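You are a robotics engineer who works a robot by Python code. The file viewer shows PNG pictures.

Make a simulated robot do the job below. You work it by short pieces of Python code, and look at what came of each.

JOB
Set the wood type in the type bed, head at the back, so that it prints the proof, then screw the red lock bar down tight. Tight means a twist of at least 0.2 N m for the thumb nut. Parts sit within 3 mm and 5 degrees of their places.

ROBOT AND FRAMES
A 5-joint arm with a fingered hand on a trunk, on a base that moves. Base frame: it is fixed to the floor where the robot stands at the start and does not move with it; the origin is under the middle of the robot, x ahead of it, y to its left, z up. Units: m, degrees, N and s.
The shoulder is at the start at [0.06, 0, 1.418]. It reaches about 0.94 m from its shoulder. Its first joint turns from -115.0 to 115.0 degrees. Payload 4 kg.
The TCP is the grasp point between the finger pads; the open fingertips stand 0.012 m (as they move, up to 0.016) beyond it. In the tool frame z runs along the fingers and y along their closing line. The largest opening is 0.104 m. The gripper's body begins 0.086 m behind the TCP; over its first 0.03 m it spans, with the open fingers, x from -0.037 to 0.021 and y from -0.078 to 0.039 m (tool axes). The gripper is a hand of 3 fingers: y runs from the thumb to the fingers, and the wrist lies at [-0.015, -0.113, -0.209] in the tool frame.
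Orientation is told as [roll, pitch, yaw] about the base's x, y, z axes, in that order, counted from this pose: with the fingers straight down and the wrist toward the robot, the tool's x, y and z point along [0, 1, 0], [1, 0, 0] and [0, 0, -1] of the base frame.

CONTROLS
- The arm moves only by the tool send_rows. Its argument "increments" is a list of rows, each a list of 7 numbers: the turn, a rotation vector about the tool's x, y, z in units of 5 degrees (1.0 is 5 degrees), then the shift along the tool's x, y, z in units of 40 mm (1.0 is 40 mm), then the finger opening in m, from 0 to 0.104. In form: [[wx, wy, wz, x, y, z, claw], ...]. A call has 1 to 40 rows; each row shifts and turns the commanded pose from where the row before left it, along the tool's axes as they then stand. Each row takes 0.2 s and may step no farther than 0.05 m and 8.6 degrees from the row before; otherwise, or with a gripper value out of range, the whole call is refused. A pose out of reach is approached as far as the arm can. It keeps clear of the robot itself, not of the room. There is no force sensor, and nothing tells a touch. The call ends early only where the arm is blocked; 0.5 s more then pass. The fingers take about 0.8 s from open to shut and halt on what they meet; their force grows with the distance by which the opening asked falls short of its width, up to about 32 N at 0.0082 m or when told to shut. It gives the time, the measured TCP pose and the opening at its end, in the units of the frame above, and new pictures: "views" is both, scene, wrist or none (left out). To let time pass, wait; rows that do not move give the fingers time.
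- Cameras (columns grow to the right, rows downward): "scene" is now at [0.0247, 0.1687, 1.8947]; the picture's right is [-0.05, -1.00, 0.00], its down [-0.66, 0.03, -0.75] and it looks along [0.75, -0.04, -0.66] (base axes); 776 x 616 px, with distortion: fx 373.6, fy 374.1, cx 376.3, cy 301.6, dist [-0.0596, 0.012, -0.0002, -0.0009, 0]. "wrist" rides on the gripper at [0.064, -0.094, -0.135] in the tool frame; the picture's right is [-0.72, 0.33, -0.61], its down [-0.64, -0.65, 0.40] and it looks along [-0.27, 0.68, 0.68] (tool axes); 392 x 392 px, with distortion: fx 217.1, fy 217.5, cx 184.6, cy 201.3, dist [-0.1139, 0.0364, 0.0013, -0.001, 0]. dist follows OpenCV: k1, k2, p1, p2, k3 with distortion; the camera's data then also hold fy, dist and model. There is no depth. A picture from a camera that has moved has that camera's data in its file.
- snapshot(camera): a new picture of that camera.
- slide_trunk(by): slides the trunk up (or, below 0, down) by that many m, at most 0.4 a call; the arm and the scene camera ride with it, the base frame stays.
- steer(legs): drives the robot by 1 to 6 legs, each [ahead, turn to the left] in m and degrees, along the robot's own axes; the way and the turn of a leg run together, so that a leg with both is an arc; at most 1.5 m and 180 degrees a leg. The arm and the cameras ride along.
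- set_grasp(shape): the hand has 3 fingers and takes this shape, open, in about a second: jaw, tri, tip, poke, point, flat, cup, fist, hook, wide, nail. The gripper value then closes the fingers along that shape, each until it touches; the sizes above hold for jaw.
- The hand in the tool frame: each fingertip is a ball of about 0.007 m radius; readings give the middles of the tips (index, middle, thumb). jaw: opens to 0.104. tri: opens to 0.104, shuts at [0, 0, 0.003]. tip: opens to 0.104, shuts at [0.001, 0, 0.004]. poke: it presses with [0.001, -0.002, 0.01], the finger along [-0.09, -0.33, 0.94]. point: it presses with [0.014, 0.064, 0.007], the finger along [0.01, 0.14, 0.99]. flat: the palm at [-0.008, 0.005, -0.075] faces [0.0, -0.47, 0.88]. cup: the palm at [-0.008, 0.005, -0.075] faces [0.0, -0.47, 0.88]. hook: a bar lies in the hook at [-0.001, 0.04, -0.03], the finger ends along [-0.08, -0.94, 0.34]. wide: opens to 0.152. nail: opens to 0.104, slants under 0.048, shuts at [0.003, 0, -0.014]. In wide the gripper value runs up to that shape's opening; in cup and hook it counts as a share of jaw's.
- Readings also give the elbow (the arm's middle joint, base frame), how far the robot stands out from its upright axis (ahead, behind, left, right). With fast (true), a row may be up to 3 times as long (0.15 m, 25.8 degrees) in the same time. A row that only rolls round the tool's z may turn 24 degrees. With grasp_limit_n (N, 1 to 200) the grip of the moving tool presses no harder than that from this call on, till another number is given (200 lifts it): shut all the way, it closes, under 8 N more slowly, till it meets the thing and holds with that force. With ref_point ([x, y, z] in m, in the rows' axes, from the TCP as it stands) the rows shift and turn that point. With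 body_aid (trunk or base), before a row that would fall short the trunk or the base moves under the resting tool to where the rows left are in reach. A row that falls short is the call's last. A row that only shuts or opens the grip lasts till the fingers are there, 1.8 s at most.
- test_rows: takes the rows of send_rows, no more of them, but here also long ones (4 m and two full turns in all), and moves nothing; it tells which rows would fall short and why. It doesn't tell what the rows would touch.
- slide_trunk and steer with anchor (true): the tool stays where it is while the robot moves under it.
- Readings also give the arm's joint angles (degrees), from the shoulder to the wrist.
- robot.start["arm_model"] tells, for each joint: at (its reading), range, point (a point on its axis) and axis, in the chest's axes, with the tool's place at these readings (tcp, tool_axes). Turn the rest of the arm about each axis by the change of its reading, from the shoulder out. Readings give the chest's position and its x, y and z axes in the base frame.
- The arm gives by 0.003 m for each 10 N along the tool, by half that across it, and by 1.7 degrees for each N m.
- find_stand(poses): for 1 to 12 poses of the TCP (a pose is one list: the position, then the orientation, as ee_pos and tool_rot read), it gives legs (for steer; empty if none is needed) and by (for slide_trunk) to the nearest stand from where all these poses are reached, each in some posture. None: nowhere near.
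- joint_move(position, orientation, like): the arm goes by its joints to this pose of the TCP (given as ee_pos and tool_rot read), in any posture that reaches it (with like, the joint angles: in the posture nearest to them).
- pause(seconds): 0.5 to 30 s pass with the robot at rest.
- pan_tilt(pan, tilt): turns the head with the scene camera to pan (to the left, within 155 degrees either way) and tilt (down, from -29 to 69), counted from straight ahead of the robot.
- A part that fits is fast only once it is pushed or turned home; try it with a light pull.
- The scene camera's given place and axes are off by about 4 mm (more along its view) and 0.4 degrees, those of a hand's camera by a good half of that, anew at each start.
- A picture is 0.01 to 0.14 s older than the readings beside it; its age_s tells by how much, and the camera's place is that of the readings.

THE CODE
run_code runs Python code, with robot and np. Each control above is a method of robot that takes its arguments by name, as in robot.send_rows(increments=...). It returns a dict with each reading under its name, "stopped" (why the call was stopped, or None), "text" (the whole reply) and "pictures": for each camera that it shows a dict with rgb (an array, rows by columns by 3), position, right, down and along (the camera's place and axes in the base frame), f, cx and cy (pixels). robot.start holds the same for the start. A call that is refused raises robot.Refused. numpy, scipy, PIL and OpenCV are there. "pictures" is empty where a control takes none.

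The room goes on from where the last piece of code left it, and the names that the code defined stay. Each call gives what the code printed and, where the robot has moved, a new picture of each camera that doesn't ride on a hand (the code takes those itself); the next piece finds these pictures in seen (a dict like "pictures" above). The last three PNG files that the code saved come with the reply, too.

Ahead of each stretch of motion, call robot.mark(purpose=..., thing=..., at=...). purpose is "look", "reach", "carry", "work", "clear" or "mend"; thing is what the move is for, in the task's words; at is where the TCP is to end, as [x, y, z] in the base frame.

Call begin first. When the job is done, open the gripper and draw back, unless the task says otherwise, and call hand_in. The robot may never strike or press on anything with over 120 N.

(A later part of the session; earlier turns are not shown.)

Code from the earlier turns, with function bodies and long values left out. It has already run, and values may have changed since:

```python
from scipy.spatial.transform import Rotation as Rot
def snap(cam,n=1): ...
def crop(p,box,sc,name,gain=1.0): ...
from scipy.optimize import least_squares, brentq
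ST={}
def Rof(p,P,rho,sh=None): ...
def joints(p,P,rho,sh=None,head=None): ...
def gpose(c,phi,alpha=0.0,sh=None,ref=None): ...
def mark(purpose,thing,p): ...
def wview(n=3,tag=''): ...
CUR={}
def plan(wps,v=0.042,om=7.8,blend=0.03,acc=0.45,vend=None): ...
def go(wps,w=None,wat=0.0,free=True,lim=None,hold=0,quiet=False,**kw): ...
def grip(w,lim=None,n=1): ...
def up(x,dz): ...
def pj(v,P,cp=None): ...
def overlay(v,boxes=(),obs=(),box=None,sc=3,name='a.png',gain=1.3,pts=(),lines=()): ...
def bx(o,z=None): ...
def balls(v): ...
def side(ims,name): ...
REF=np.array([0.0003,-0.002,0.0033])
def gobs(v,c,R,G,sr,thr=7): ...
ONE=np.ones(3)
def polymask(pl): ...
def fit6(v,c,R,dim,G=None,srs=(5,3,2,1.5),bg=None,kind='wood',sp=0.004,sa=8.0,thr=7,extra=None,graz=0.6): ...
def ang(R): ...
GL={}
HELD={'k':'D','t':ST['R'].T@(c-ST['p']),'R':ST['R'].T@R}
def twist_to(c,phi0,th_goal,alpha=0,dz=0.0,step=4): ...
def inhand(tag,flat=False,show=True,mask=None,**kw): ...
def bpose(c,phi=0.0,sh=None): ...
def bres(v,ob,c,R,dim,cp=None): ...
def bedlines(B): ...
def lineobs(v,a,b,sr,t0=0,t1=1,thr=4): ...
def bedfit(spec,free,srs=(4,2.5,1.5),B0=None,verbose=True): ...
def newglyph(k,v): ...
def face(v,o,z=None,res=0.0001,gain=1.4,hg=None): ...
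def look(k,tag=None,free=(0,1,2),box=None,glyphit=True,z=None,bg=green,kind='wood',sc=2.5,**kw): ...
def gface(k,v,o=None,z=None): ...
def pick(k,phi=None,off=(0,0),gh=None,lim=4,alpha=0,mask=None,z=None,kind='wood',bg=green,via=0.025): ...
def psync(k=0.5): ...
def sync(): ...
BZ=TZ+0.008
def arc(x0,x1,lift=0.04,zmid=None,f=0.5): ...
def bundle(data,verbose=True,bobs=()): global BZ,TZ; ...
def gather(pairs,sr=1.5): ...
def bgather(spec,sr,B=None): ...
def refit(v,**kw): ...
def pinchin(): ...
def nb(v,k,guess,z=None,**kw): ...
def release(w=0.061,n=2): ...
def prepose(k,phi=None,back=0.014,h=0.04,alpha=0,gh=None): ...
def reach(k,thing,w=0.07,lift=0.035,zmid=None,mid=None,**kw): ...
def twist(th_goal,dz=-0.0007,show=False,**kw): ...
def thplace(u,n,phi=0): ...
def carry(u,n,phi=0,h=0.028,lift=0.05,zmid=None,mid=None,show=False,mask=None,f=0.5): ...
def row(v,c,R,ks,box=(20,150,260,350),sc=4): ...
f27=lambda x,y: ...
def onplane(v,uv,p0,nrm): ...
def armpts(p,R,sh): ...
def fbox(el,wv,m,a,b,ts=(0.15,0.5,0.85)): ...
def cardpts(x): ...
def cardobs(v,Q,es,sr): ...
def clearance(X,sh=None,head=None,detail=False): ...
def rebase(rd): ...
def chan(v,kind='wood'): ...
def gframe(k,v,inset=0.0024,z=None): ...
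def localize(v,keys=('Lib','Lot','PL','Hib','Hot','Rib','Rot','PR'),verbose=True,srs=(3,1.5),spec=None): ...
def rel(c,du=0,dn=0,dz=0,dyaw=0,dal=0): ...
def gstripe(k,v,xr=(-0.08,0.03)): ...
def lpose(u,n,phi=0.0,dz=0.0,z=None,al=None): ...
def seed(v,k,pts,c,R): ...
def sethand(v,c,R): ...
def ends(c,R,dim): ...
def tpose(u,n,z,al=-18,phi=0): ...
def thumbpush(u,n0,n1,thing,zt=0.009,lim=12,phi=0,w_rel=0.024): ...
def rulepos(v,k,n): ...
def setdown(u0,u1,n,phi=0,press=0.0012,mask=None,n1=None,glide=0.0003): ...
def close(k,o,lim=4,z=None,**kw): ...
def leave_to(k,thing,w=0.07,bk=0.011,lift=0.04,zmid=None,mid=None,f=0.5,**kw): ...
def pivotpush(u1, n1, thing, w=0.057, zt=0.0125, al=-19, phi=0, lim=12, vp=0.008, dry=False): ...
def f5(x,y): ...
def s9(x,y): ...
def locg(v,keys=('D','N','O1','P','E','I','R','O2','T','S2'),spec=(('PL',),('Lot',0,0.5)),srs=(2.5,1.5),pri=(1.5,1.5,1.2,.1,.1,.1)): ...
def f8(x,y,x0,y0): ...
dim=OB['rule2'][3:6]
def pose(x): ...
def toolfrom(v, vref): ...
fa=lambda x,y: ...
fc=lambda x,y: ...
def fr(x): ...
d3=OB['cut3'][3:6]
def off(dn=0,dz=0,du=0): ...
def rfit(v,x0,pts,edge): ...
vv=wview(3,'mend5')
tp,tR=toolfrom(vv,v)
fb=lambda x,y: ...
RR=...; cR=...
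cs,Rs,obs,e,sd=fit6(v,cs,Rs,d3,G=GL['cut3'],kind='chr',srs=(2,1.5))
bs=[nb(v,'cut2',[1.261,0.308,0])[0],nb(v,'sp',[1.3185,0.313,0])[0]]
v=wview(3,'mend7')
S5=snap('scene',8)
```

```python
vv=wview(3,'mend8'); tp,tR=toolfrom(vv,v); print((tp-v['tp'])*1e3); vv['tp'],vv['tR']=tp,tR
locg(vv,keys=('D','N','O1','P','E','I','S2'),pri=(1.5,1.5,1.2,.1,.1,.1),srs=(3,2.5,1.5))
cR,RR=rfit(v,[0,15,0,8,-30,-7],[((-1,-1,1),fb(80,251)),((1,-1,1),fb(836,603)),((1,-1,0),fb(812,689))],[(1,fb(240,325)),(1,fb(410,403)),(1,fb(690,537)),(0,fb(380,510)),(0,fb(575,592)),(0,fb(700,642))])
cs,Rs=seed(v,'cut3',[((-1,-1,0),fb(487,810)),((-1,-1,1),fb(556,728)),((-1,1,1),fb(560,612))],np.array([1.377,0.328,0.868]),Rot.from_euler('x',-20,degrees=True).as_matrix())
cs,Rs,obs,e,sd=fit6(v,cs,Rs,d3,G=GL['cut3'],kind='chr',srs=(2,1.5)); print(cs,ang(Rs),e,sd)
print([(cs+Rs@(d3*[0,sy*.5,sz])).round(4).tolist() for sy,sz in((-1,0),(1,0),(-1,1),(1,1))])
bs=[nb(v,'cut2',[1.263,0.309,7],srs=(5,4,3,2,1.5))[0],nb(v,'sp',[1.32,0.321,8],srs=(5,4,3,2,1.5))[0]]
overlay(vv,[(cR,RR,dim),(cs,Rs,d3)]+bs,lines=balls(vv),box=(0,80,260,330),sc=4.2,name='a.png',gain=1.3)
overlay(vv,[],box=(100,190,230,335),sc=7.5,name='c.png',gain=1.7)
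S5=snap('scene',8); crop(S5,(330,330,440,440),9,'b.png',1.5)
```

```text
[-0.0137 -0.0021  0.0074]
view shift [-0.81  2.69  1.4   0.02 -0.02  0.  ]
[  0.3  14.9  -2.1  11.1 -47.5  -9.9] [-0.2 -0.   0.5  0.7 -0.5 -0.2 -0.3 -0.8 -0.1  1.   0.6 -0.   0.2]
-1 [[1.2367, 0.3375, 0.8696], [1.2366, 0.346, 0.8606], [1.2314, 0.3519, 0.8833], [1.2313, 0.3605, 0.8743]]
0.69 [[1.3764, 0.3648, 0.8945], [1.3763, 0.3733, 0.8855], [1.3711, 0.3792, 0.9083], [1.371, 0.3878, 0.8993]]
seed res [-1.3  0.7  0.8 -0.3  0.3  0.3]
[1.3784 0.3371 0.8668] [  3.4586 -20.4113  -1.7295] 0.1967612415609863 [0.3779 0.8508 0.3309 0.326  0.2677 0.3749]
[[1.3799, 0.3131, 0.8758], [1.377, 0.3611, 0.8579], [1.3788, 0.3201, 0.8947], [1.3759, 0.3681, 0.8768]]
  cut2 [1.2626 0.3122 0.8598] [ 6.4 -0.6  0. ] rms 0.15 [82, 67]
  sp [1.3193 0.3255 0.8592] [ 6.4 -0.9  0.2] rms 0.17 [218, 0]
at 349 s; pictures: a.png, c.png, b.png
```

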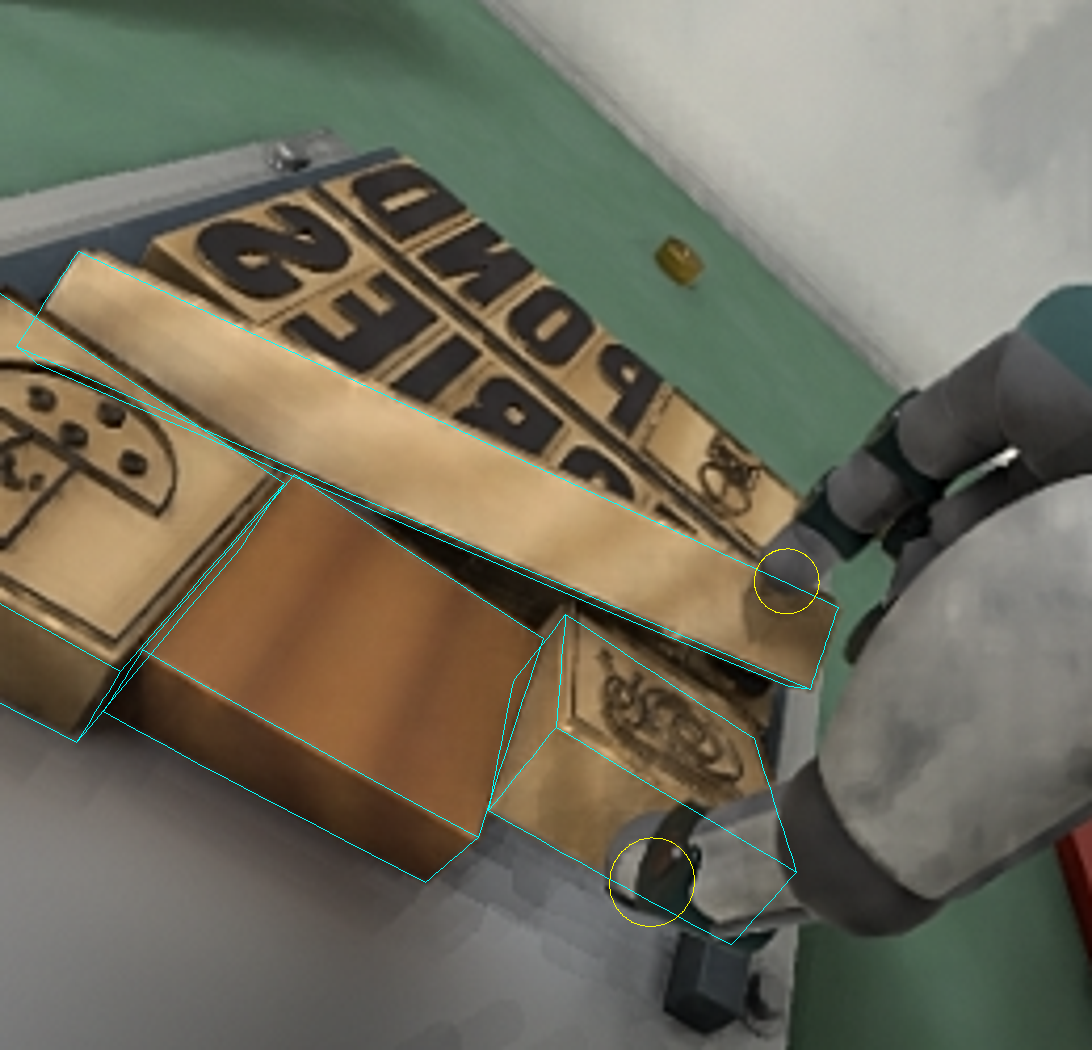

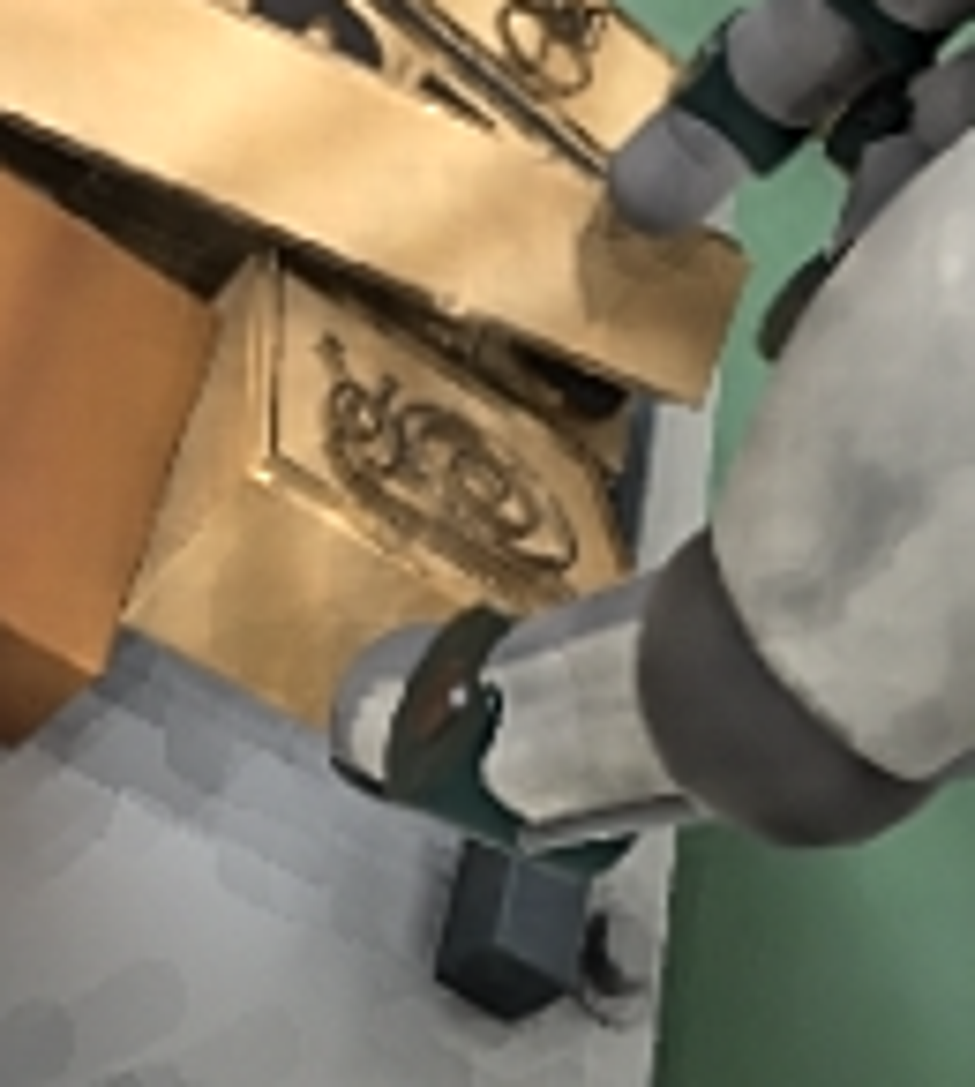

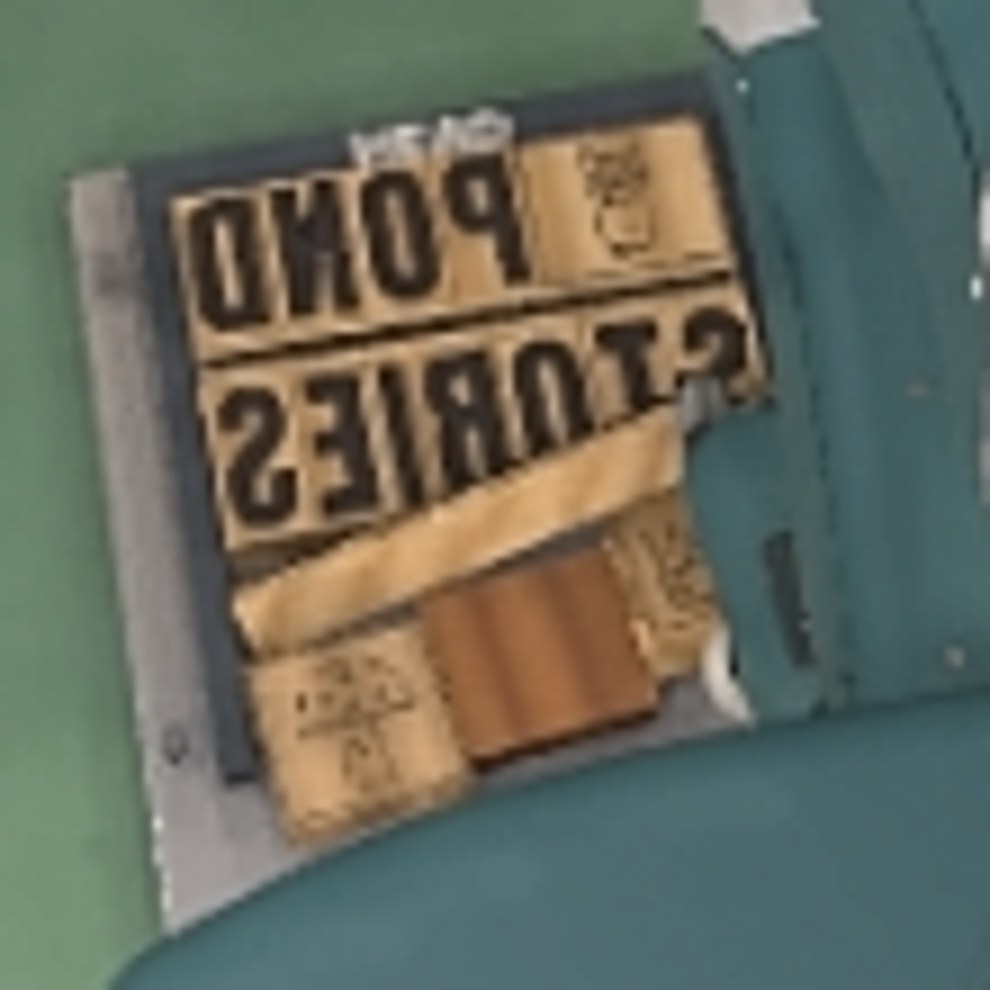

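```python
dv=vv['d'][:3].copy()
AL=30; PH=5.2
ydir=np.array([-np.sin(np.radians(PH))*np.cos(np.radians(AL)),np.cos(np.radians(PH))*np.cos(np.radians(AL)),-np.sin(np.radians(AL))])
Ic=cR+RR@[0.069,0.0062+0.007,0.0178]; print('index at contact',Ic)
mid=Ic+ydir*0.005-ydir*0.020
g,th=gpose(mid-dv,PH,AL); Rg=Rof(g[:3],g[3],g[4]); pre=g.copy(); pre[:3]-=0.028*Rg[:,2]; pre=gpose(mid-dv-0.028*Rg[:,2],PH,AL)[0]
print(th,g,joints(g[:3],g[3],g[4]),clearance(g))
a=up(CUR['X'],0.028)
X,idx=plan([a,pre],v=[0.012,0.02],blend=0.01)
for x in X:
    R_=Rof(x[:3],x[3],x[4]); print((x[:3]+R_@[0,-0.036,0.003]).round(3),(x[:3]+R_@[0,0.035,0.004]).round(3))
```

```text
index at contact [1.3814 0.3925 0.8941]
-0.7762909162613736 [ 1.3833  0.3803  0.902  29.9705 -5.4825] (array([ -1.7132,  70.6444, 119.5971, -17.3211,  -5.4825]), np.float64(0.4139346992577162)) {'table': 0.016, 'wall': 0.356, 'card': 0.243, 'rwall': 0.505}
[1.377 0.299 0.901] [1.377 0.366 0.924]
[1.377 0.299 0.911] [1.377 0.366 0.935]
[1.377 0.3   0.923] [1.377 0.367 0.946]
[1.378 0.306 0.927] [1.377 0.375 0.942]
[1.379 0.314 0.929] [1.377 0.385 0.935]
[1.38  0.323 0.932] [1.378 0.394 0.929]
[1.381 0.332 0.935] [1.378 0.402 0.922]
[1.382 0.342 0.937] [1.378 0.41  0.916]
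[1.384 0.352 0.94 ] [1.379 0.417 0.91 ]
[1.384 0.359 0.941] [1.379 0.421 0.907]
[1.385 0.362 0.942] [1.379 0.422 0.905]
at 349 s; pictures: none, as the robot has not moved
```

```python
mark('mend','rule under the second row',g)
go([a,pre],v=[0.012,0.02],blend=0.01,w=0.026,wat=1.1,free=False,lim=8)
v=wview(3,'mend9'); print([ST['p']+ST['R']@ST['tips'][i] for i in (0,2)],ST['tips'])
locg(v,keys=('D','N','O1','P','E','I','S2'),spec=(('PL',),('Lot',0,0.9),('PF',),('PR',0.5,1)),pri=(1.5,1.5,1.2,.1,.1,.1),srs=(3,2.5,1.5))
overlay(v,[(cR,RR,dim),(cs,Rs,d3)]+bs,lines=balls(v),sc=2.7,name='a.png',gain=1.3)
```

```text
t 351.1 rows 11 err mm [ 2.4  3.4 -0.4] deg [-0.2  0.   0.2] w 0.0228  
[array([1.382 , 0.4127, 0.9122]), array([1.3854, 0.3776, 0.9325])] [[ 0.0006  0.0201  0.0042]
 [-0.0083 -0.004  -0.0475]
 [ 0.0006 -0.0206  0.0044]]
view shift [-1.64  0.64 -1.3  -0.02 -0.05  0.16]
at 351 s; pictures: scene, a.png
```

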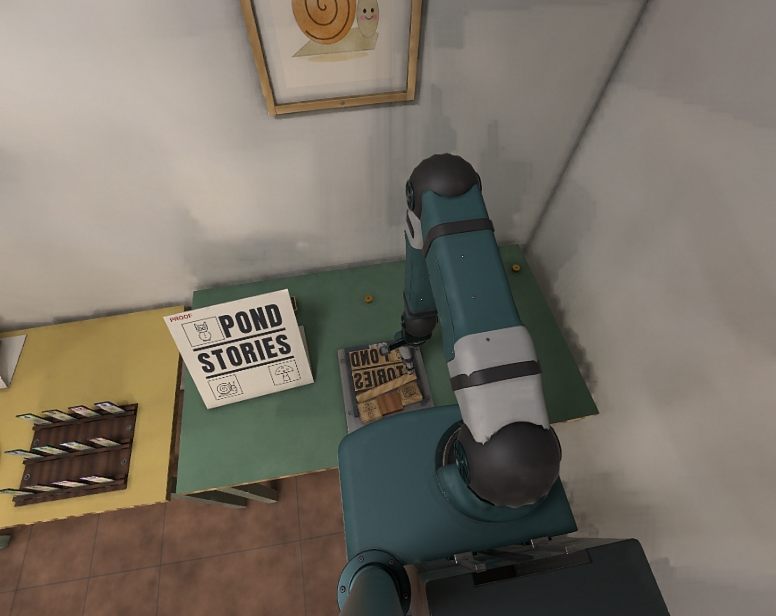

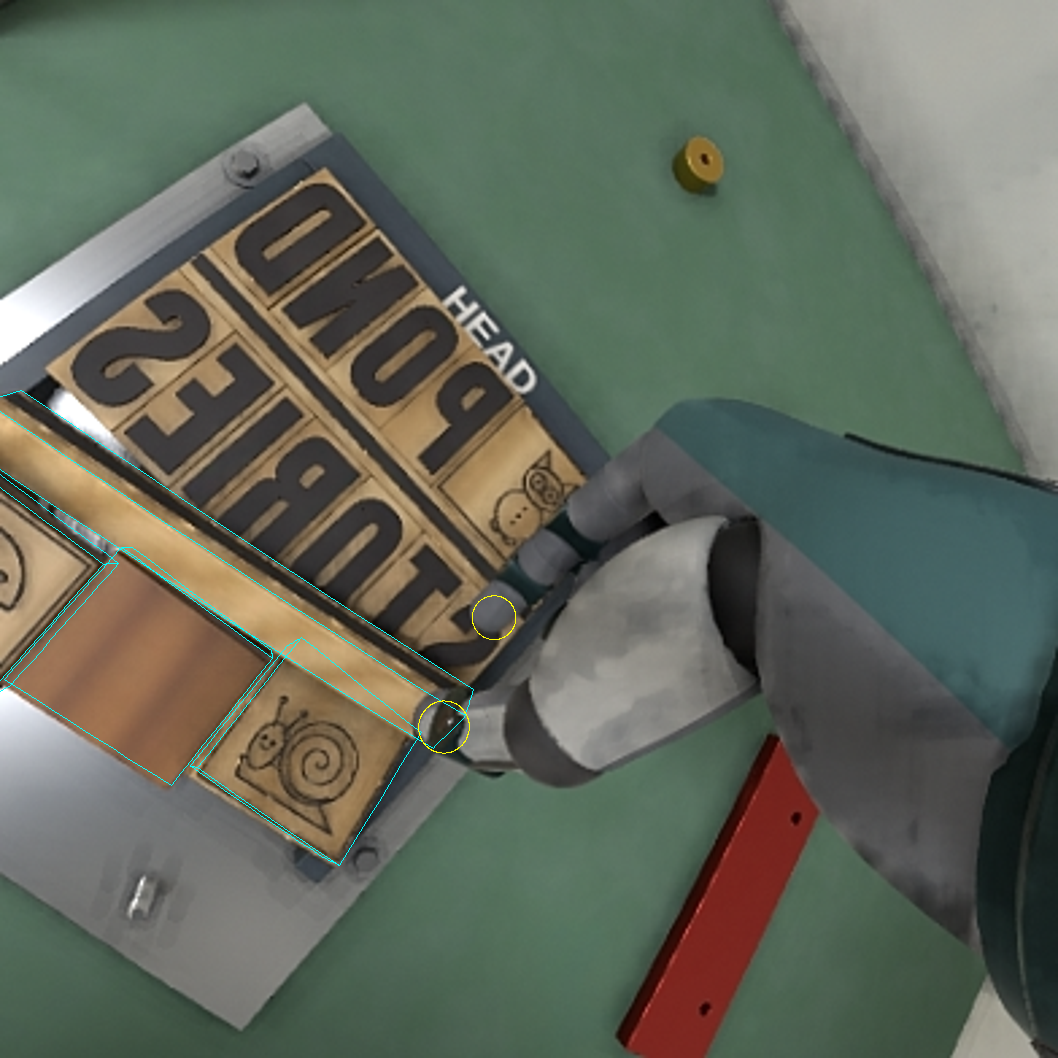

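```python
v9=v
pts=[((-1,-1,1),fb(80,251)),((1,-1,1),fb(836,603)),((1,-1,0),fb(812,689))]; edge=[(1,fb(240,325)),(1,fb(410,403)),(1,fb(690,537)),(0,fb(380,510)),(0,fb(575,592)),(0,fb(700,642))]
Lp=np.array([p[0] for p in pts])*dim*[.5,.5,1]; uv=np.array([p[1] for p in pts]); x=np.array([0.3,14.9,-2.1,11.1,-47.5,-9.9])
for sr in (2.5,1.5):
    og=gobs(v9,*pose(x),GL['rule2'],sr)
    def fr(x):
        c,R=pose(x); r=list((pj(vv,c+Lp@R.T)-uv).ravel())
        for h,p in edge:
            P=pj(vv,c+np.c_[np.linspace(-.09,.09,400),np.full(400,-dim[1]/2),np.full(400,h*dim[2])]@R.T); i=min(np.argmin(np.linalg.norm(P-p,axis=1)),398); t=P[i+1]-P[i]; t/=np.linalg.norm(t); r.append(t[0]*(p-P[i])[1]-t[1]*(p-P[i])[0])
        return np.r_[r,bres(v9,og,c,R,ONE)*0.3,x[0]/1.5]
    so=least_squares(fr,x,loss='soft_l1',f_scale=0.5); x=so.x
print(x.round(1),len(og)); cR,RR=pose(x)
for sx in(-1,0.35,0.8): print(sx,[(cR+RR@(dim*[sx*.5,sy*.5,sz])).round(4).tolist() for sy,sz in((-1,0),(1,0),(-1,1),(1,1))])
overlay(v9,[(cR,RR,dim)],[og],box=(0,130,210,330),sc=5,name='a.png',gain=1.3)
overlay(v9,[],box=(40,210,190,340),sc=7,name='b.png',gain=1.5)
```

```text
[  0.   14.8  -2.   10.7 -49.3 -10.2] 136
-1 [[1.2363, 0.3381, 0.8696], [1.2364, 0.3463, 0.8603], [1.231, 0.3529, 0.8828], [1.2312, 0.3612, 0.8735]]
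0.35 [[1.3479, 0.3592, 0.8899], [1.348, 0.3674, 0.8807], [1.3427, 0.3741, 0.9032], [1.3428, 0.3823, 0.8939]]
0.8 [[1.3851, 0.3662, 0.8967], [1.3853, 0.3744, 0.8875], [1.3799, 0.3811, 0.91], [1.38, 0.3893, 0.9007]]
at 351 s; pictures: a.png, b.png
```

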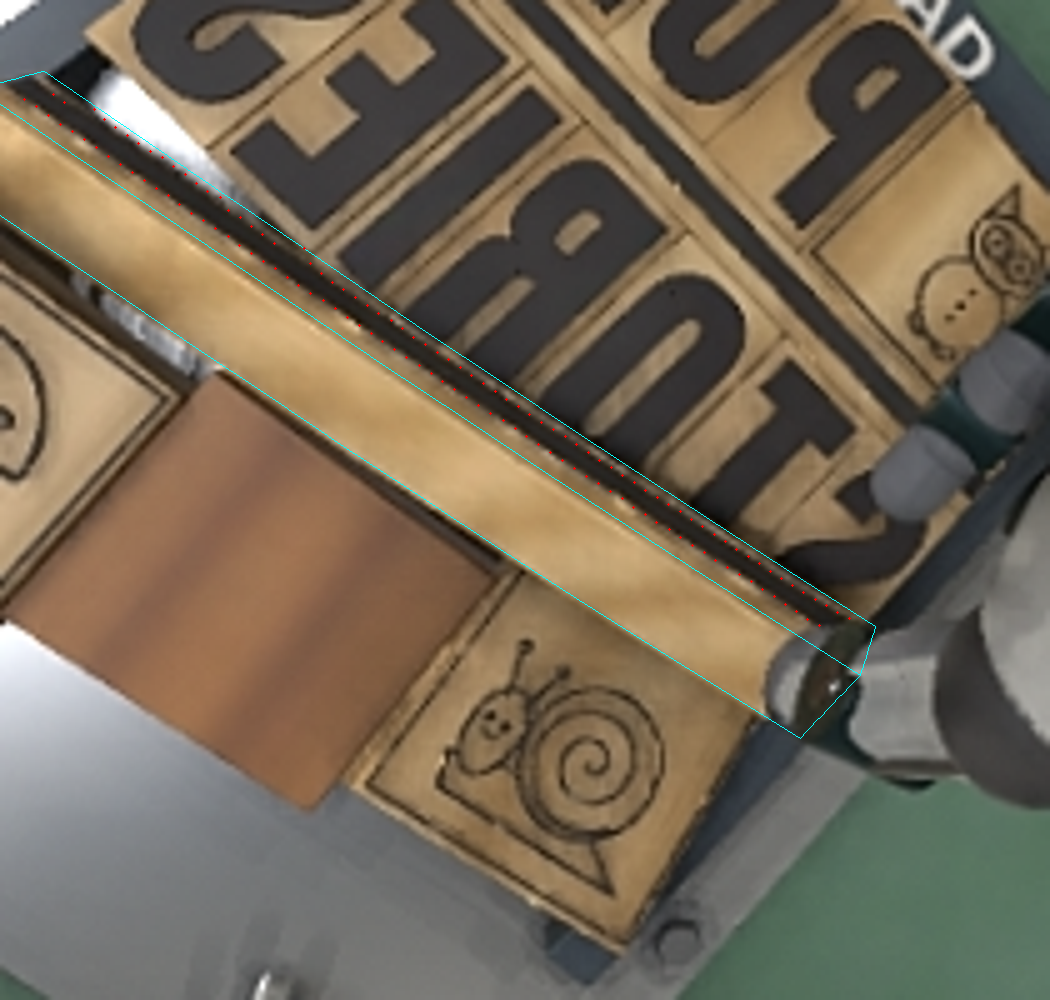

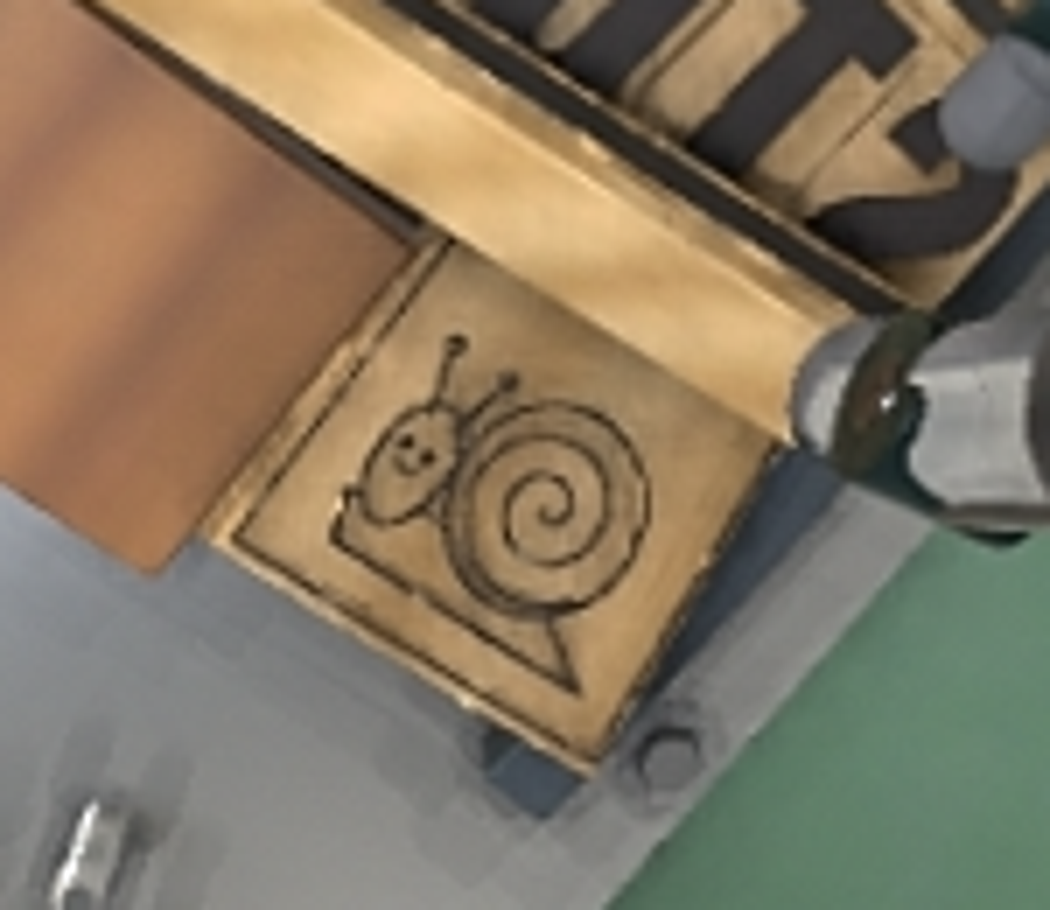

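```python
def ipose(I,ph,al,ref):
    """commanded pose that takes the (localized) index ball to I, from the present error"""
    corr=(CUR['p']-ST['p'])-v['d'][:3]
    return gpose(np.array(I)+corr,ph,al,ref=ref)[0]
ti=ST['tips'][0].copy()
go([ipose([1.380,0.403,0.897],5.5,28,ti),ipose([1.3795,0.398,0.8945],5.5,27,ti)],v=[0.007,0.004],blend=0.002,free=False)
v=wview(3,'mend10')
locg(v,keys=('D','N','O1','P','E','I','S2'),spec=(('PL',),('Lot',0,0.9),('PF',),('PR',0.5,1)),pri=(1.5,1.5,1.2,.1,.1,.1),srs=(3,2.5,1.5))
for i in (0,2):
    P=ST['p']+ST['R']@ST['tips'][i]+v['d'][:3]; print(P.round(4),(RR.T@(P-cR)*1e3).round(1))
overlay(v,[(cR,RR,dim)],box=(0,110,240,340),sc=4.4,name='a.png',gain=1.3)
```

```text
t 352.7 rows 7 err mm [ 1.1  2.1 -1.5] deg [ 0.1 -0.   0.1] w 0.0228  
view shift [-0.81  1.01 -0.61 -0.09 -0.06  0.21]
[1.3791 0.3972 0.894 ] [67.7 16.4 22.2]
[1.3826 0.3609 0.9123] [ 67.7 -21.3   6.8]
at 353 s; pictures: scene, a.png
```

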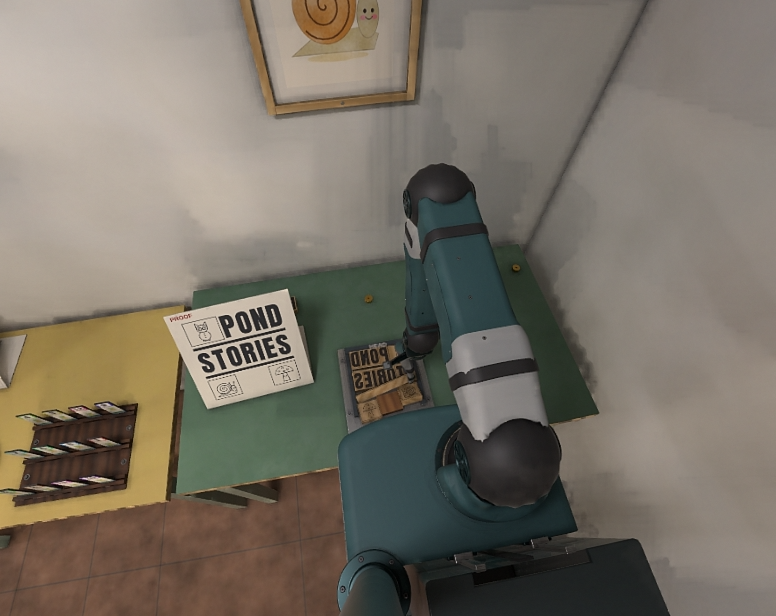

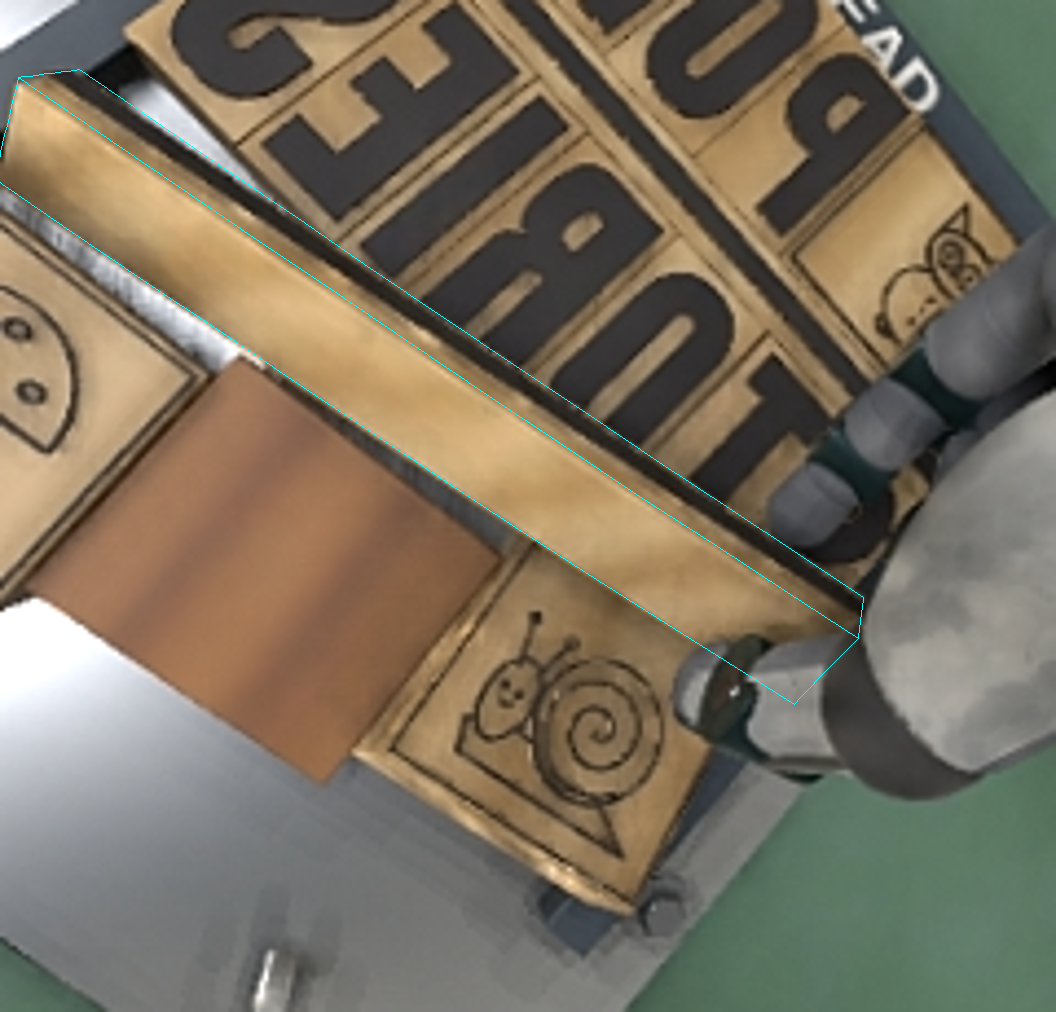

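```python
go([off(-0.004,-0.0012)],v=0.003,free=False)
grip(0.0,lim=7)
v=wview(3,'mend11')
locg(v,keys=('D','N','O1','P','E','I','S2'),spec=(('PL',),('Lot',0,0.9),('PF',),('PR',0.5,1)),pri=(1.5,1.5,1.2,.1,.1,.1),srs=(3,2.5,1.5))
for i in (0,2):
    P=ST['p']+ST['R']@ST['tips'][i]+v['d'][:3]; print(P.round(4),(RR.T@(P-cR)*1e3).round(1))
overlay(v,[(cR,RR,dim)],box=(0,100,240,330),sc=4.4,name='a.png',gain=1.3)
```

```text
t 353.7 rows 4 err mm [ 0.6  3.9 -0.1] deg [ 0. -0.  0.] w 0.0228  
grip t 355.0 w 0.0114 tips [0.0012, 0.0095, 0.0041] [0.0006, -0.0129, 0.0027] dp [ 0.5  3.3 -0.2]
view shift [ 0.05  0.51 -2.05 -0.08 -0.05  0.21]
[1.3796 0.3843 0.8976] [66.5  5.2 15.1]
[1.382  0.3652 0.909 ] [ 67.4 -16.1   7.9]
at 355 s; pictures: scene, a.png
```

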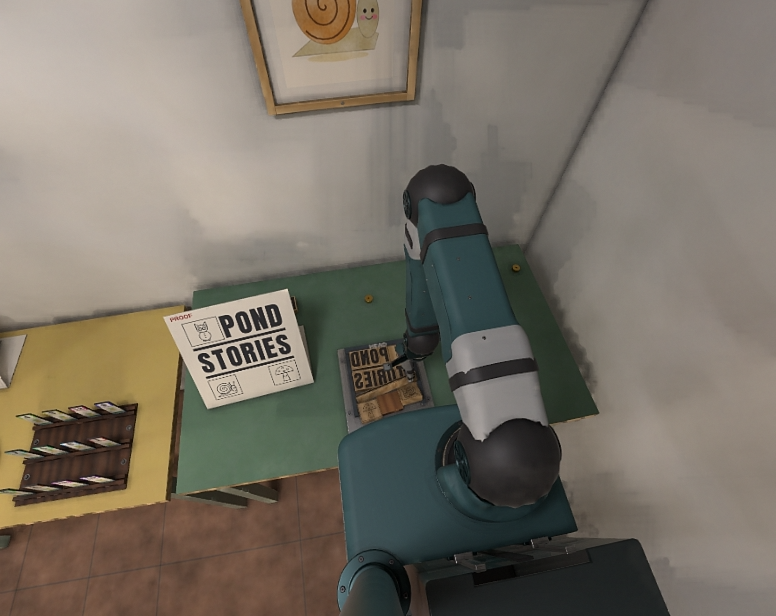

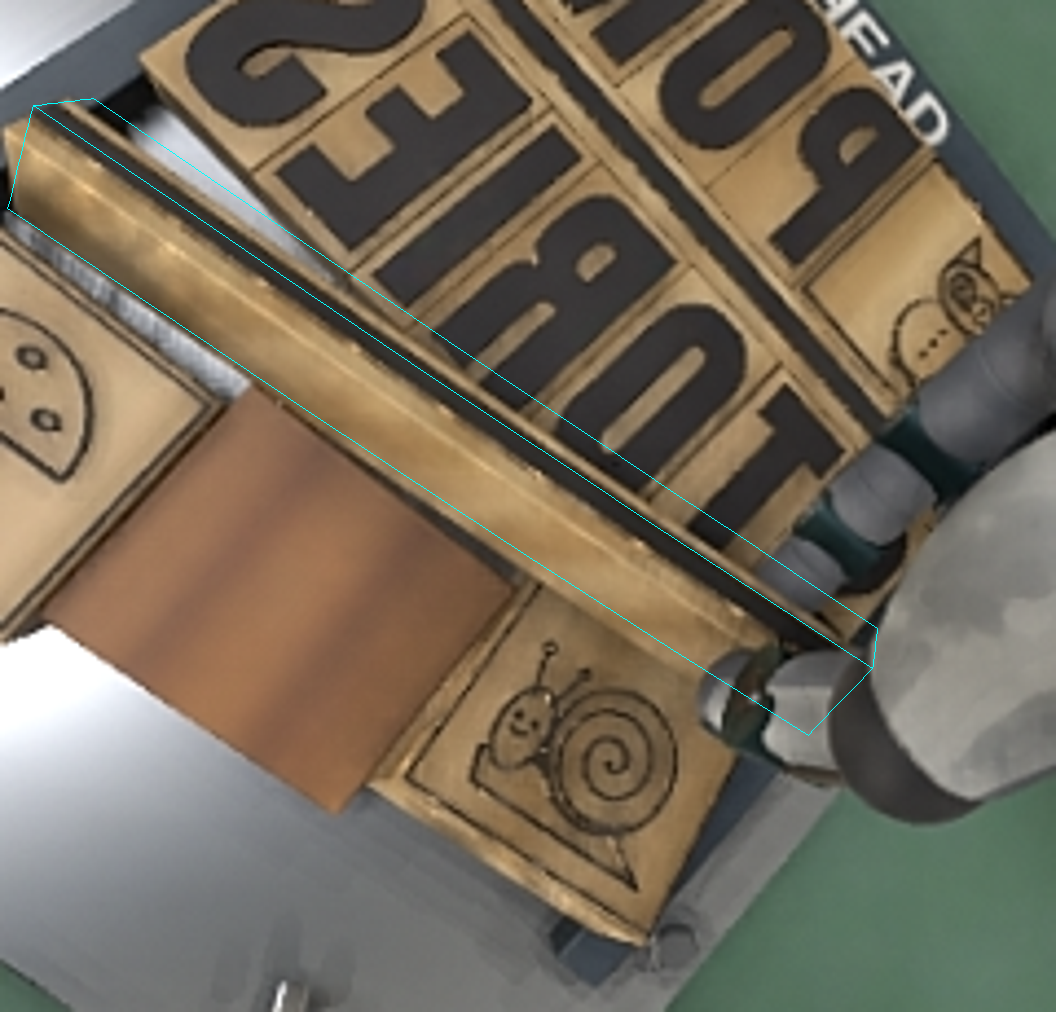

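```python
f44=lambda x,y:(x/4.4-0.5,100+y/4.4-0.5)
def rfit2(v,x0,pts,edge,tips=True,extra=None,sr=(2.5,1.5)):
    x=np.array(x0,float); Lp=np.array([p[0] for p in pts]).reshape(-1,3)*dim*[.5,.5,1]; uv=np.array([p[1] for p in pts]).reshape(-1,2)
    T=[v['tp']+v['tR']@v['tips'][i]+v['d'][:3] for i in (0,2)]
    for s_ in (None,)+tuple(sr):
        og=gobs(v,*pose(x),GL['rule2'],s_) if s_ else np.zeros((0,8))
        def fr(x):
            c,R=pose(x); r=list((pj(v,c+Lp@R.T)-uv).ravel()) if len(Lp) else []
            for (sy,h),p in edge:
                P=pj(v,c+np.c_[np.linspace(-.09,.09,400),np.full(400,sy*dim[1]/2),np.full(400,h*dim[2])]@R.T); i=min(np.argmin(np.linalg.norm(P-p,axis=1)),398); t=P[i+1]-P[i]; t/=np.linalg.norm(t); r.append(t[0]*(p-P[i])[1]-t[1]*(p-P[i])[0])
            if tips: r.append((R.T@((T[0]+T[1])/2-c))[1]*1e3)
            if extra: r+=list(extra(c,R))
            return np.r_[r,bres(v,og,c,R,ONE)*0.25,x[0]/2]
        so=least_squares(fr,x,loss='soft_l1',f_scale=0.6); x=so.x
    print(x.round(1),len(og),so.fun[:2*len(pts)+len(edge)+2].round(1)); c,R=pose(x)
    for sx in(-1,0.35,0.8): print(sx,[(c+R@(dim*[sx*.5,sy*.5,sz])).round(4).tolist() for sy,sz in((-1,0),(1,0),(-1,1),(1,1))])
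    print('tips local',[(R.T@(t-c)*1e3).round(1) for t in T]); return x,c,R
onplate=lambda c,R:[(min((c+R@(dim*[-.5,sy*.5,0]))[2] for sy in(-1,1))-BZ)*1e3]
x,cR,RR=rfit2(v,[0,12,-2,8,-30,-10],[((-1,-1,1),f44(5,130)),((-1,-1,0),f44(10,207)),((-1,1,1),f44(70,100))],[((-1,1),f44(90,187)),((-1,1),f44(360,370)),((-1,1),f44(610,555)),((-1,0),f44(250,378)),((-1,0),f44(540,585)),((-1,0),f44(690,688)),((1,1),f44(350,292)),((1,1),f44(720,550))],extra=onplate)
overlay(v,[(cR,RR,dim)],box=(0,100,240,330),sc=4.4,name='a.png',gain=1.3)
```

```text
[  0.2  13.8  -2.    9.7 -32.8 -10.6] 135 [-0.1 -1.6  0.2  1.9  0.2 -0.5  0.8 -0.5  1.8 -1.   0.5  1.1 -0.6 -0.4  0.1 -0.1]
-1 [[1.2367, 0.3374, 0.8676], [1.2361, 0.3479, 0.861], [1.2316, 0.3479, 0.8846], [1.2311, 0.3584, 0.878]]
0.35 [[1.3485, 0.3565, 0.8887], [1.348, 0.367, 0.8821], [1.3435, 0.367, 0.9058], [1.343, 0.3774, 0.8992]]
0.8 [[1.3858, 0.3629, 0.8958], [1.3853, 0.3733, 0.8892], [1.3808, 0.3733, 0.9128], [1.3803, 0.3838, 0.9062]]
tips local [array([66.3, 11.3, 13.9]), array([ 67.6, -11.1,  13. ])]
at 355 s; pictures: a.png
```

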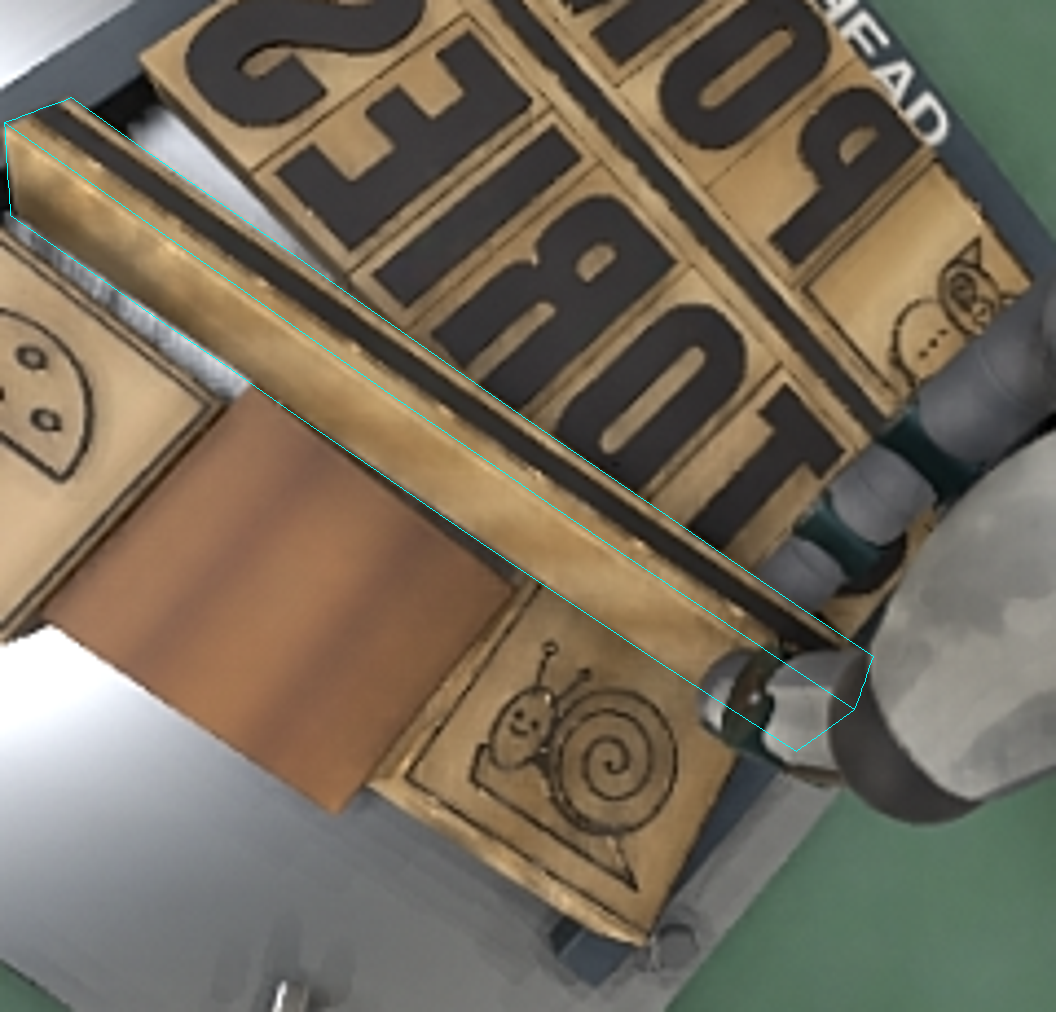

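```python
HELD['k']='rule2'; sethand(v,cR-v['d'][:3],RR)
grip(0.0,lim=18)
cc=CUR['p']+CUR['R']@REF
w1=gpose(cc+[0,0,0.018],5.5,24)[0]; w2=gpose(cc+[0,0.004,0.048],4,10)[0]
print(clearance(w2),joints(w2[:3],w2[3],w2[4]))
go([w1,w2],v=[0.01,0.014],blend=0.01,free=False)
v=wview(3,'mend12')
locg(v,keys=('D','N','O1','P','E','I','S2'),spec=(('PL',),('Lot',0,0.9),('PF',),('PR',0.5,1)),pri=(1.5,1.5,1.2,.1,.1,.1),srs=(3,2.5,1.5))
c=ST['p']+ST['R']@HELD['t']+v['d'][:3]; R=ST['R']@HELD['R']; print(c,ang(R)); ends(c,R,dim)
overlay(v,[(c,R,dim)],sc=2.7,name='a.png',gain=1.3)
```

```text
grip t 355.7 w 0.0094 tips [0.0012, 0.0095, 0.0041] [-0.0004, -0.0114, 0.0023] dp [ 0.6  3.4 -0.2]
{'table': 0.09, 'wall': 0.376, 'card': 0.253, 'rwall': 0.506} (array([ -2.0285,  65.7042, 137.1849, -50.0003,  -4.3653]), np.float64(0.3232208017491736))
t 357.6 rows 7 err mm [ 0.5  2.8 -2.6] deg [-0.3 -0.   0.2] w 0.0092  
view shift [-0.88  1.91 -0.04 -0.1  -0.1   0.08]
[1.3179 0.3702 0.9242] [  1.8769 -15.4507 -12.643 ]
ends bottom [1.2347 0.3625 0.9062] [1.4011 0.3779 0.9423] rails 1.2323 1.4054 plate 0.861
at 358 s; pictures: scene, a.png
```

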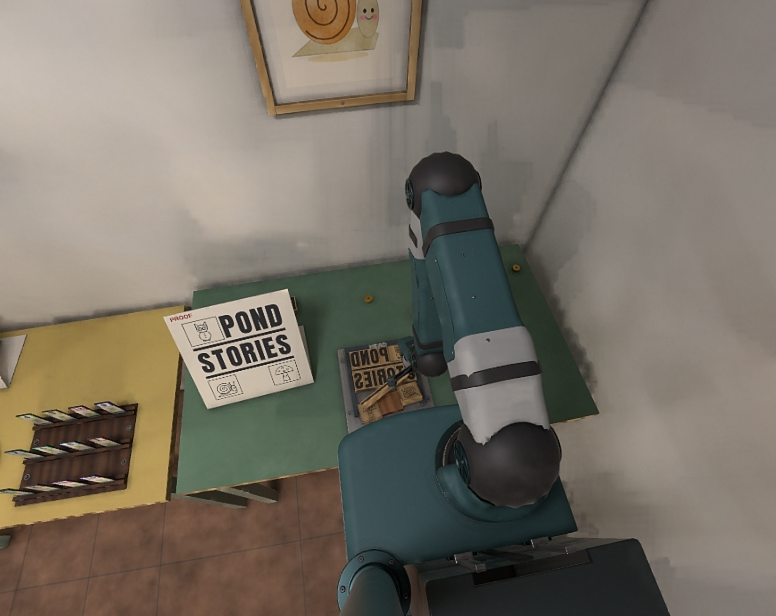

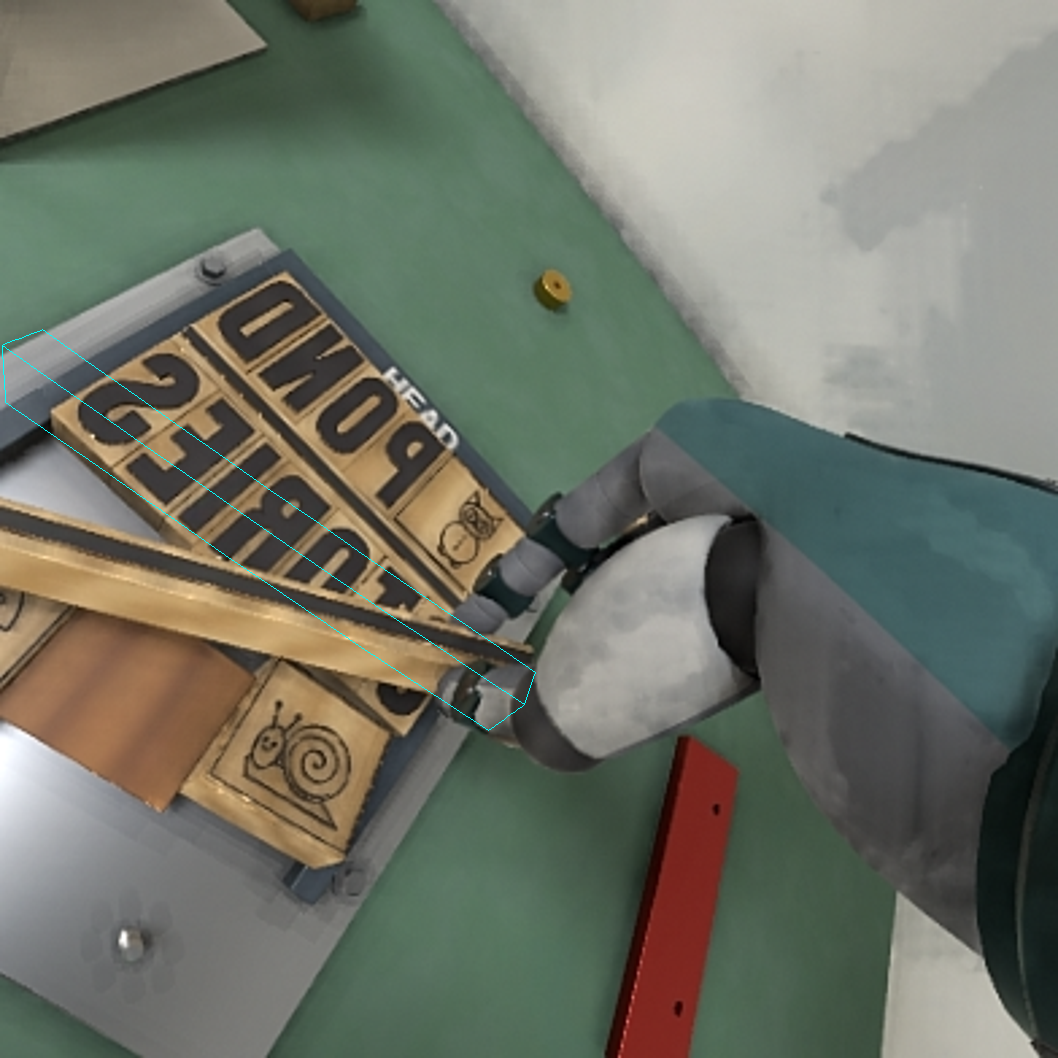

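```python
S6=snap('scene',8); crop(S6,(330,330,440,440),9,'b.png',1.5)
v13=wview(3,'mend13'); tp,tR=toolfrom(v13,v); print((tp-v['tp'])*1e3); v13['d']=v['d']
print(ST['tips'])
overlay(v13,[],lines=balls(v13),box=(0,160,230,330),sc=4.6,name='a.png',gain=1.3)
```

```text
[ 0.007  -0.0124 -0.0082]
[[ 0.0054  0.0106  0.0044]
 [-0.0093 -0.0022 -0.059 ]
 [-0.0026 -0.0112  0.0026]]
at 358 s; pictures: b.png, a.png
```

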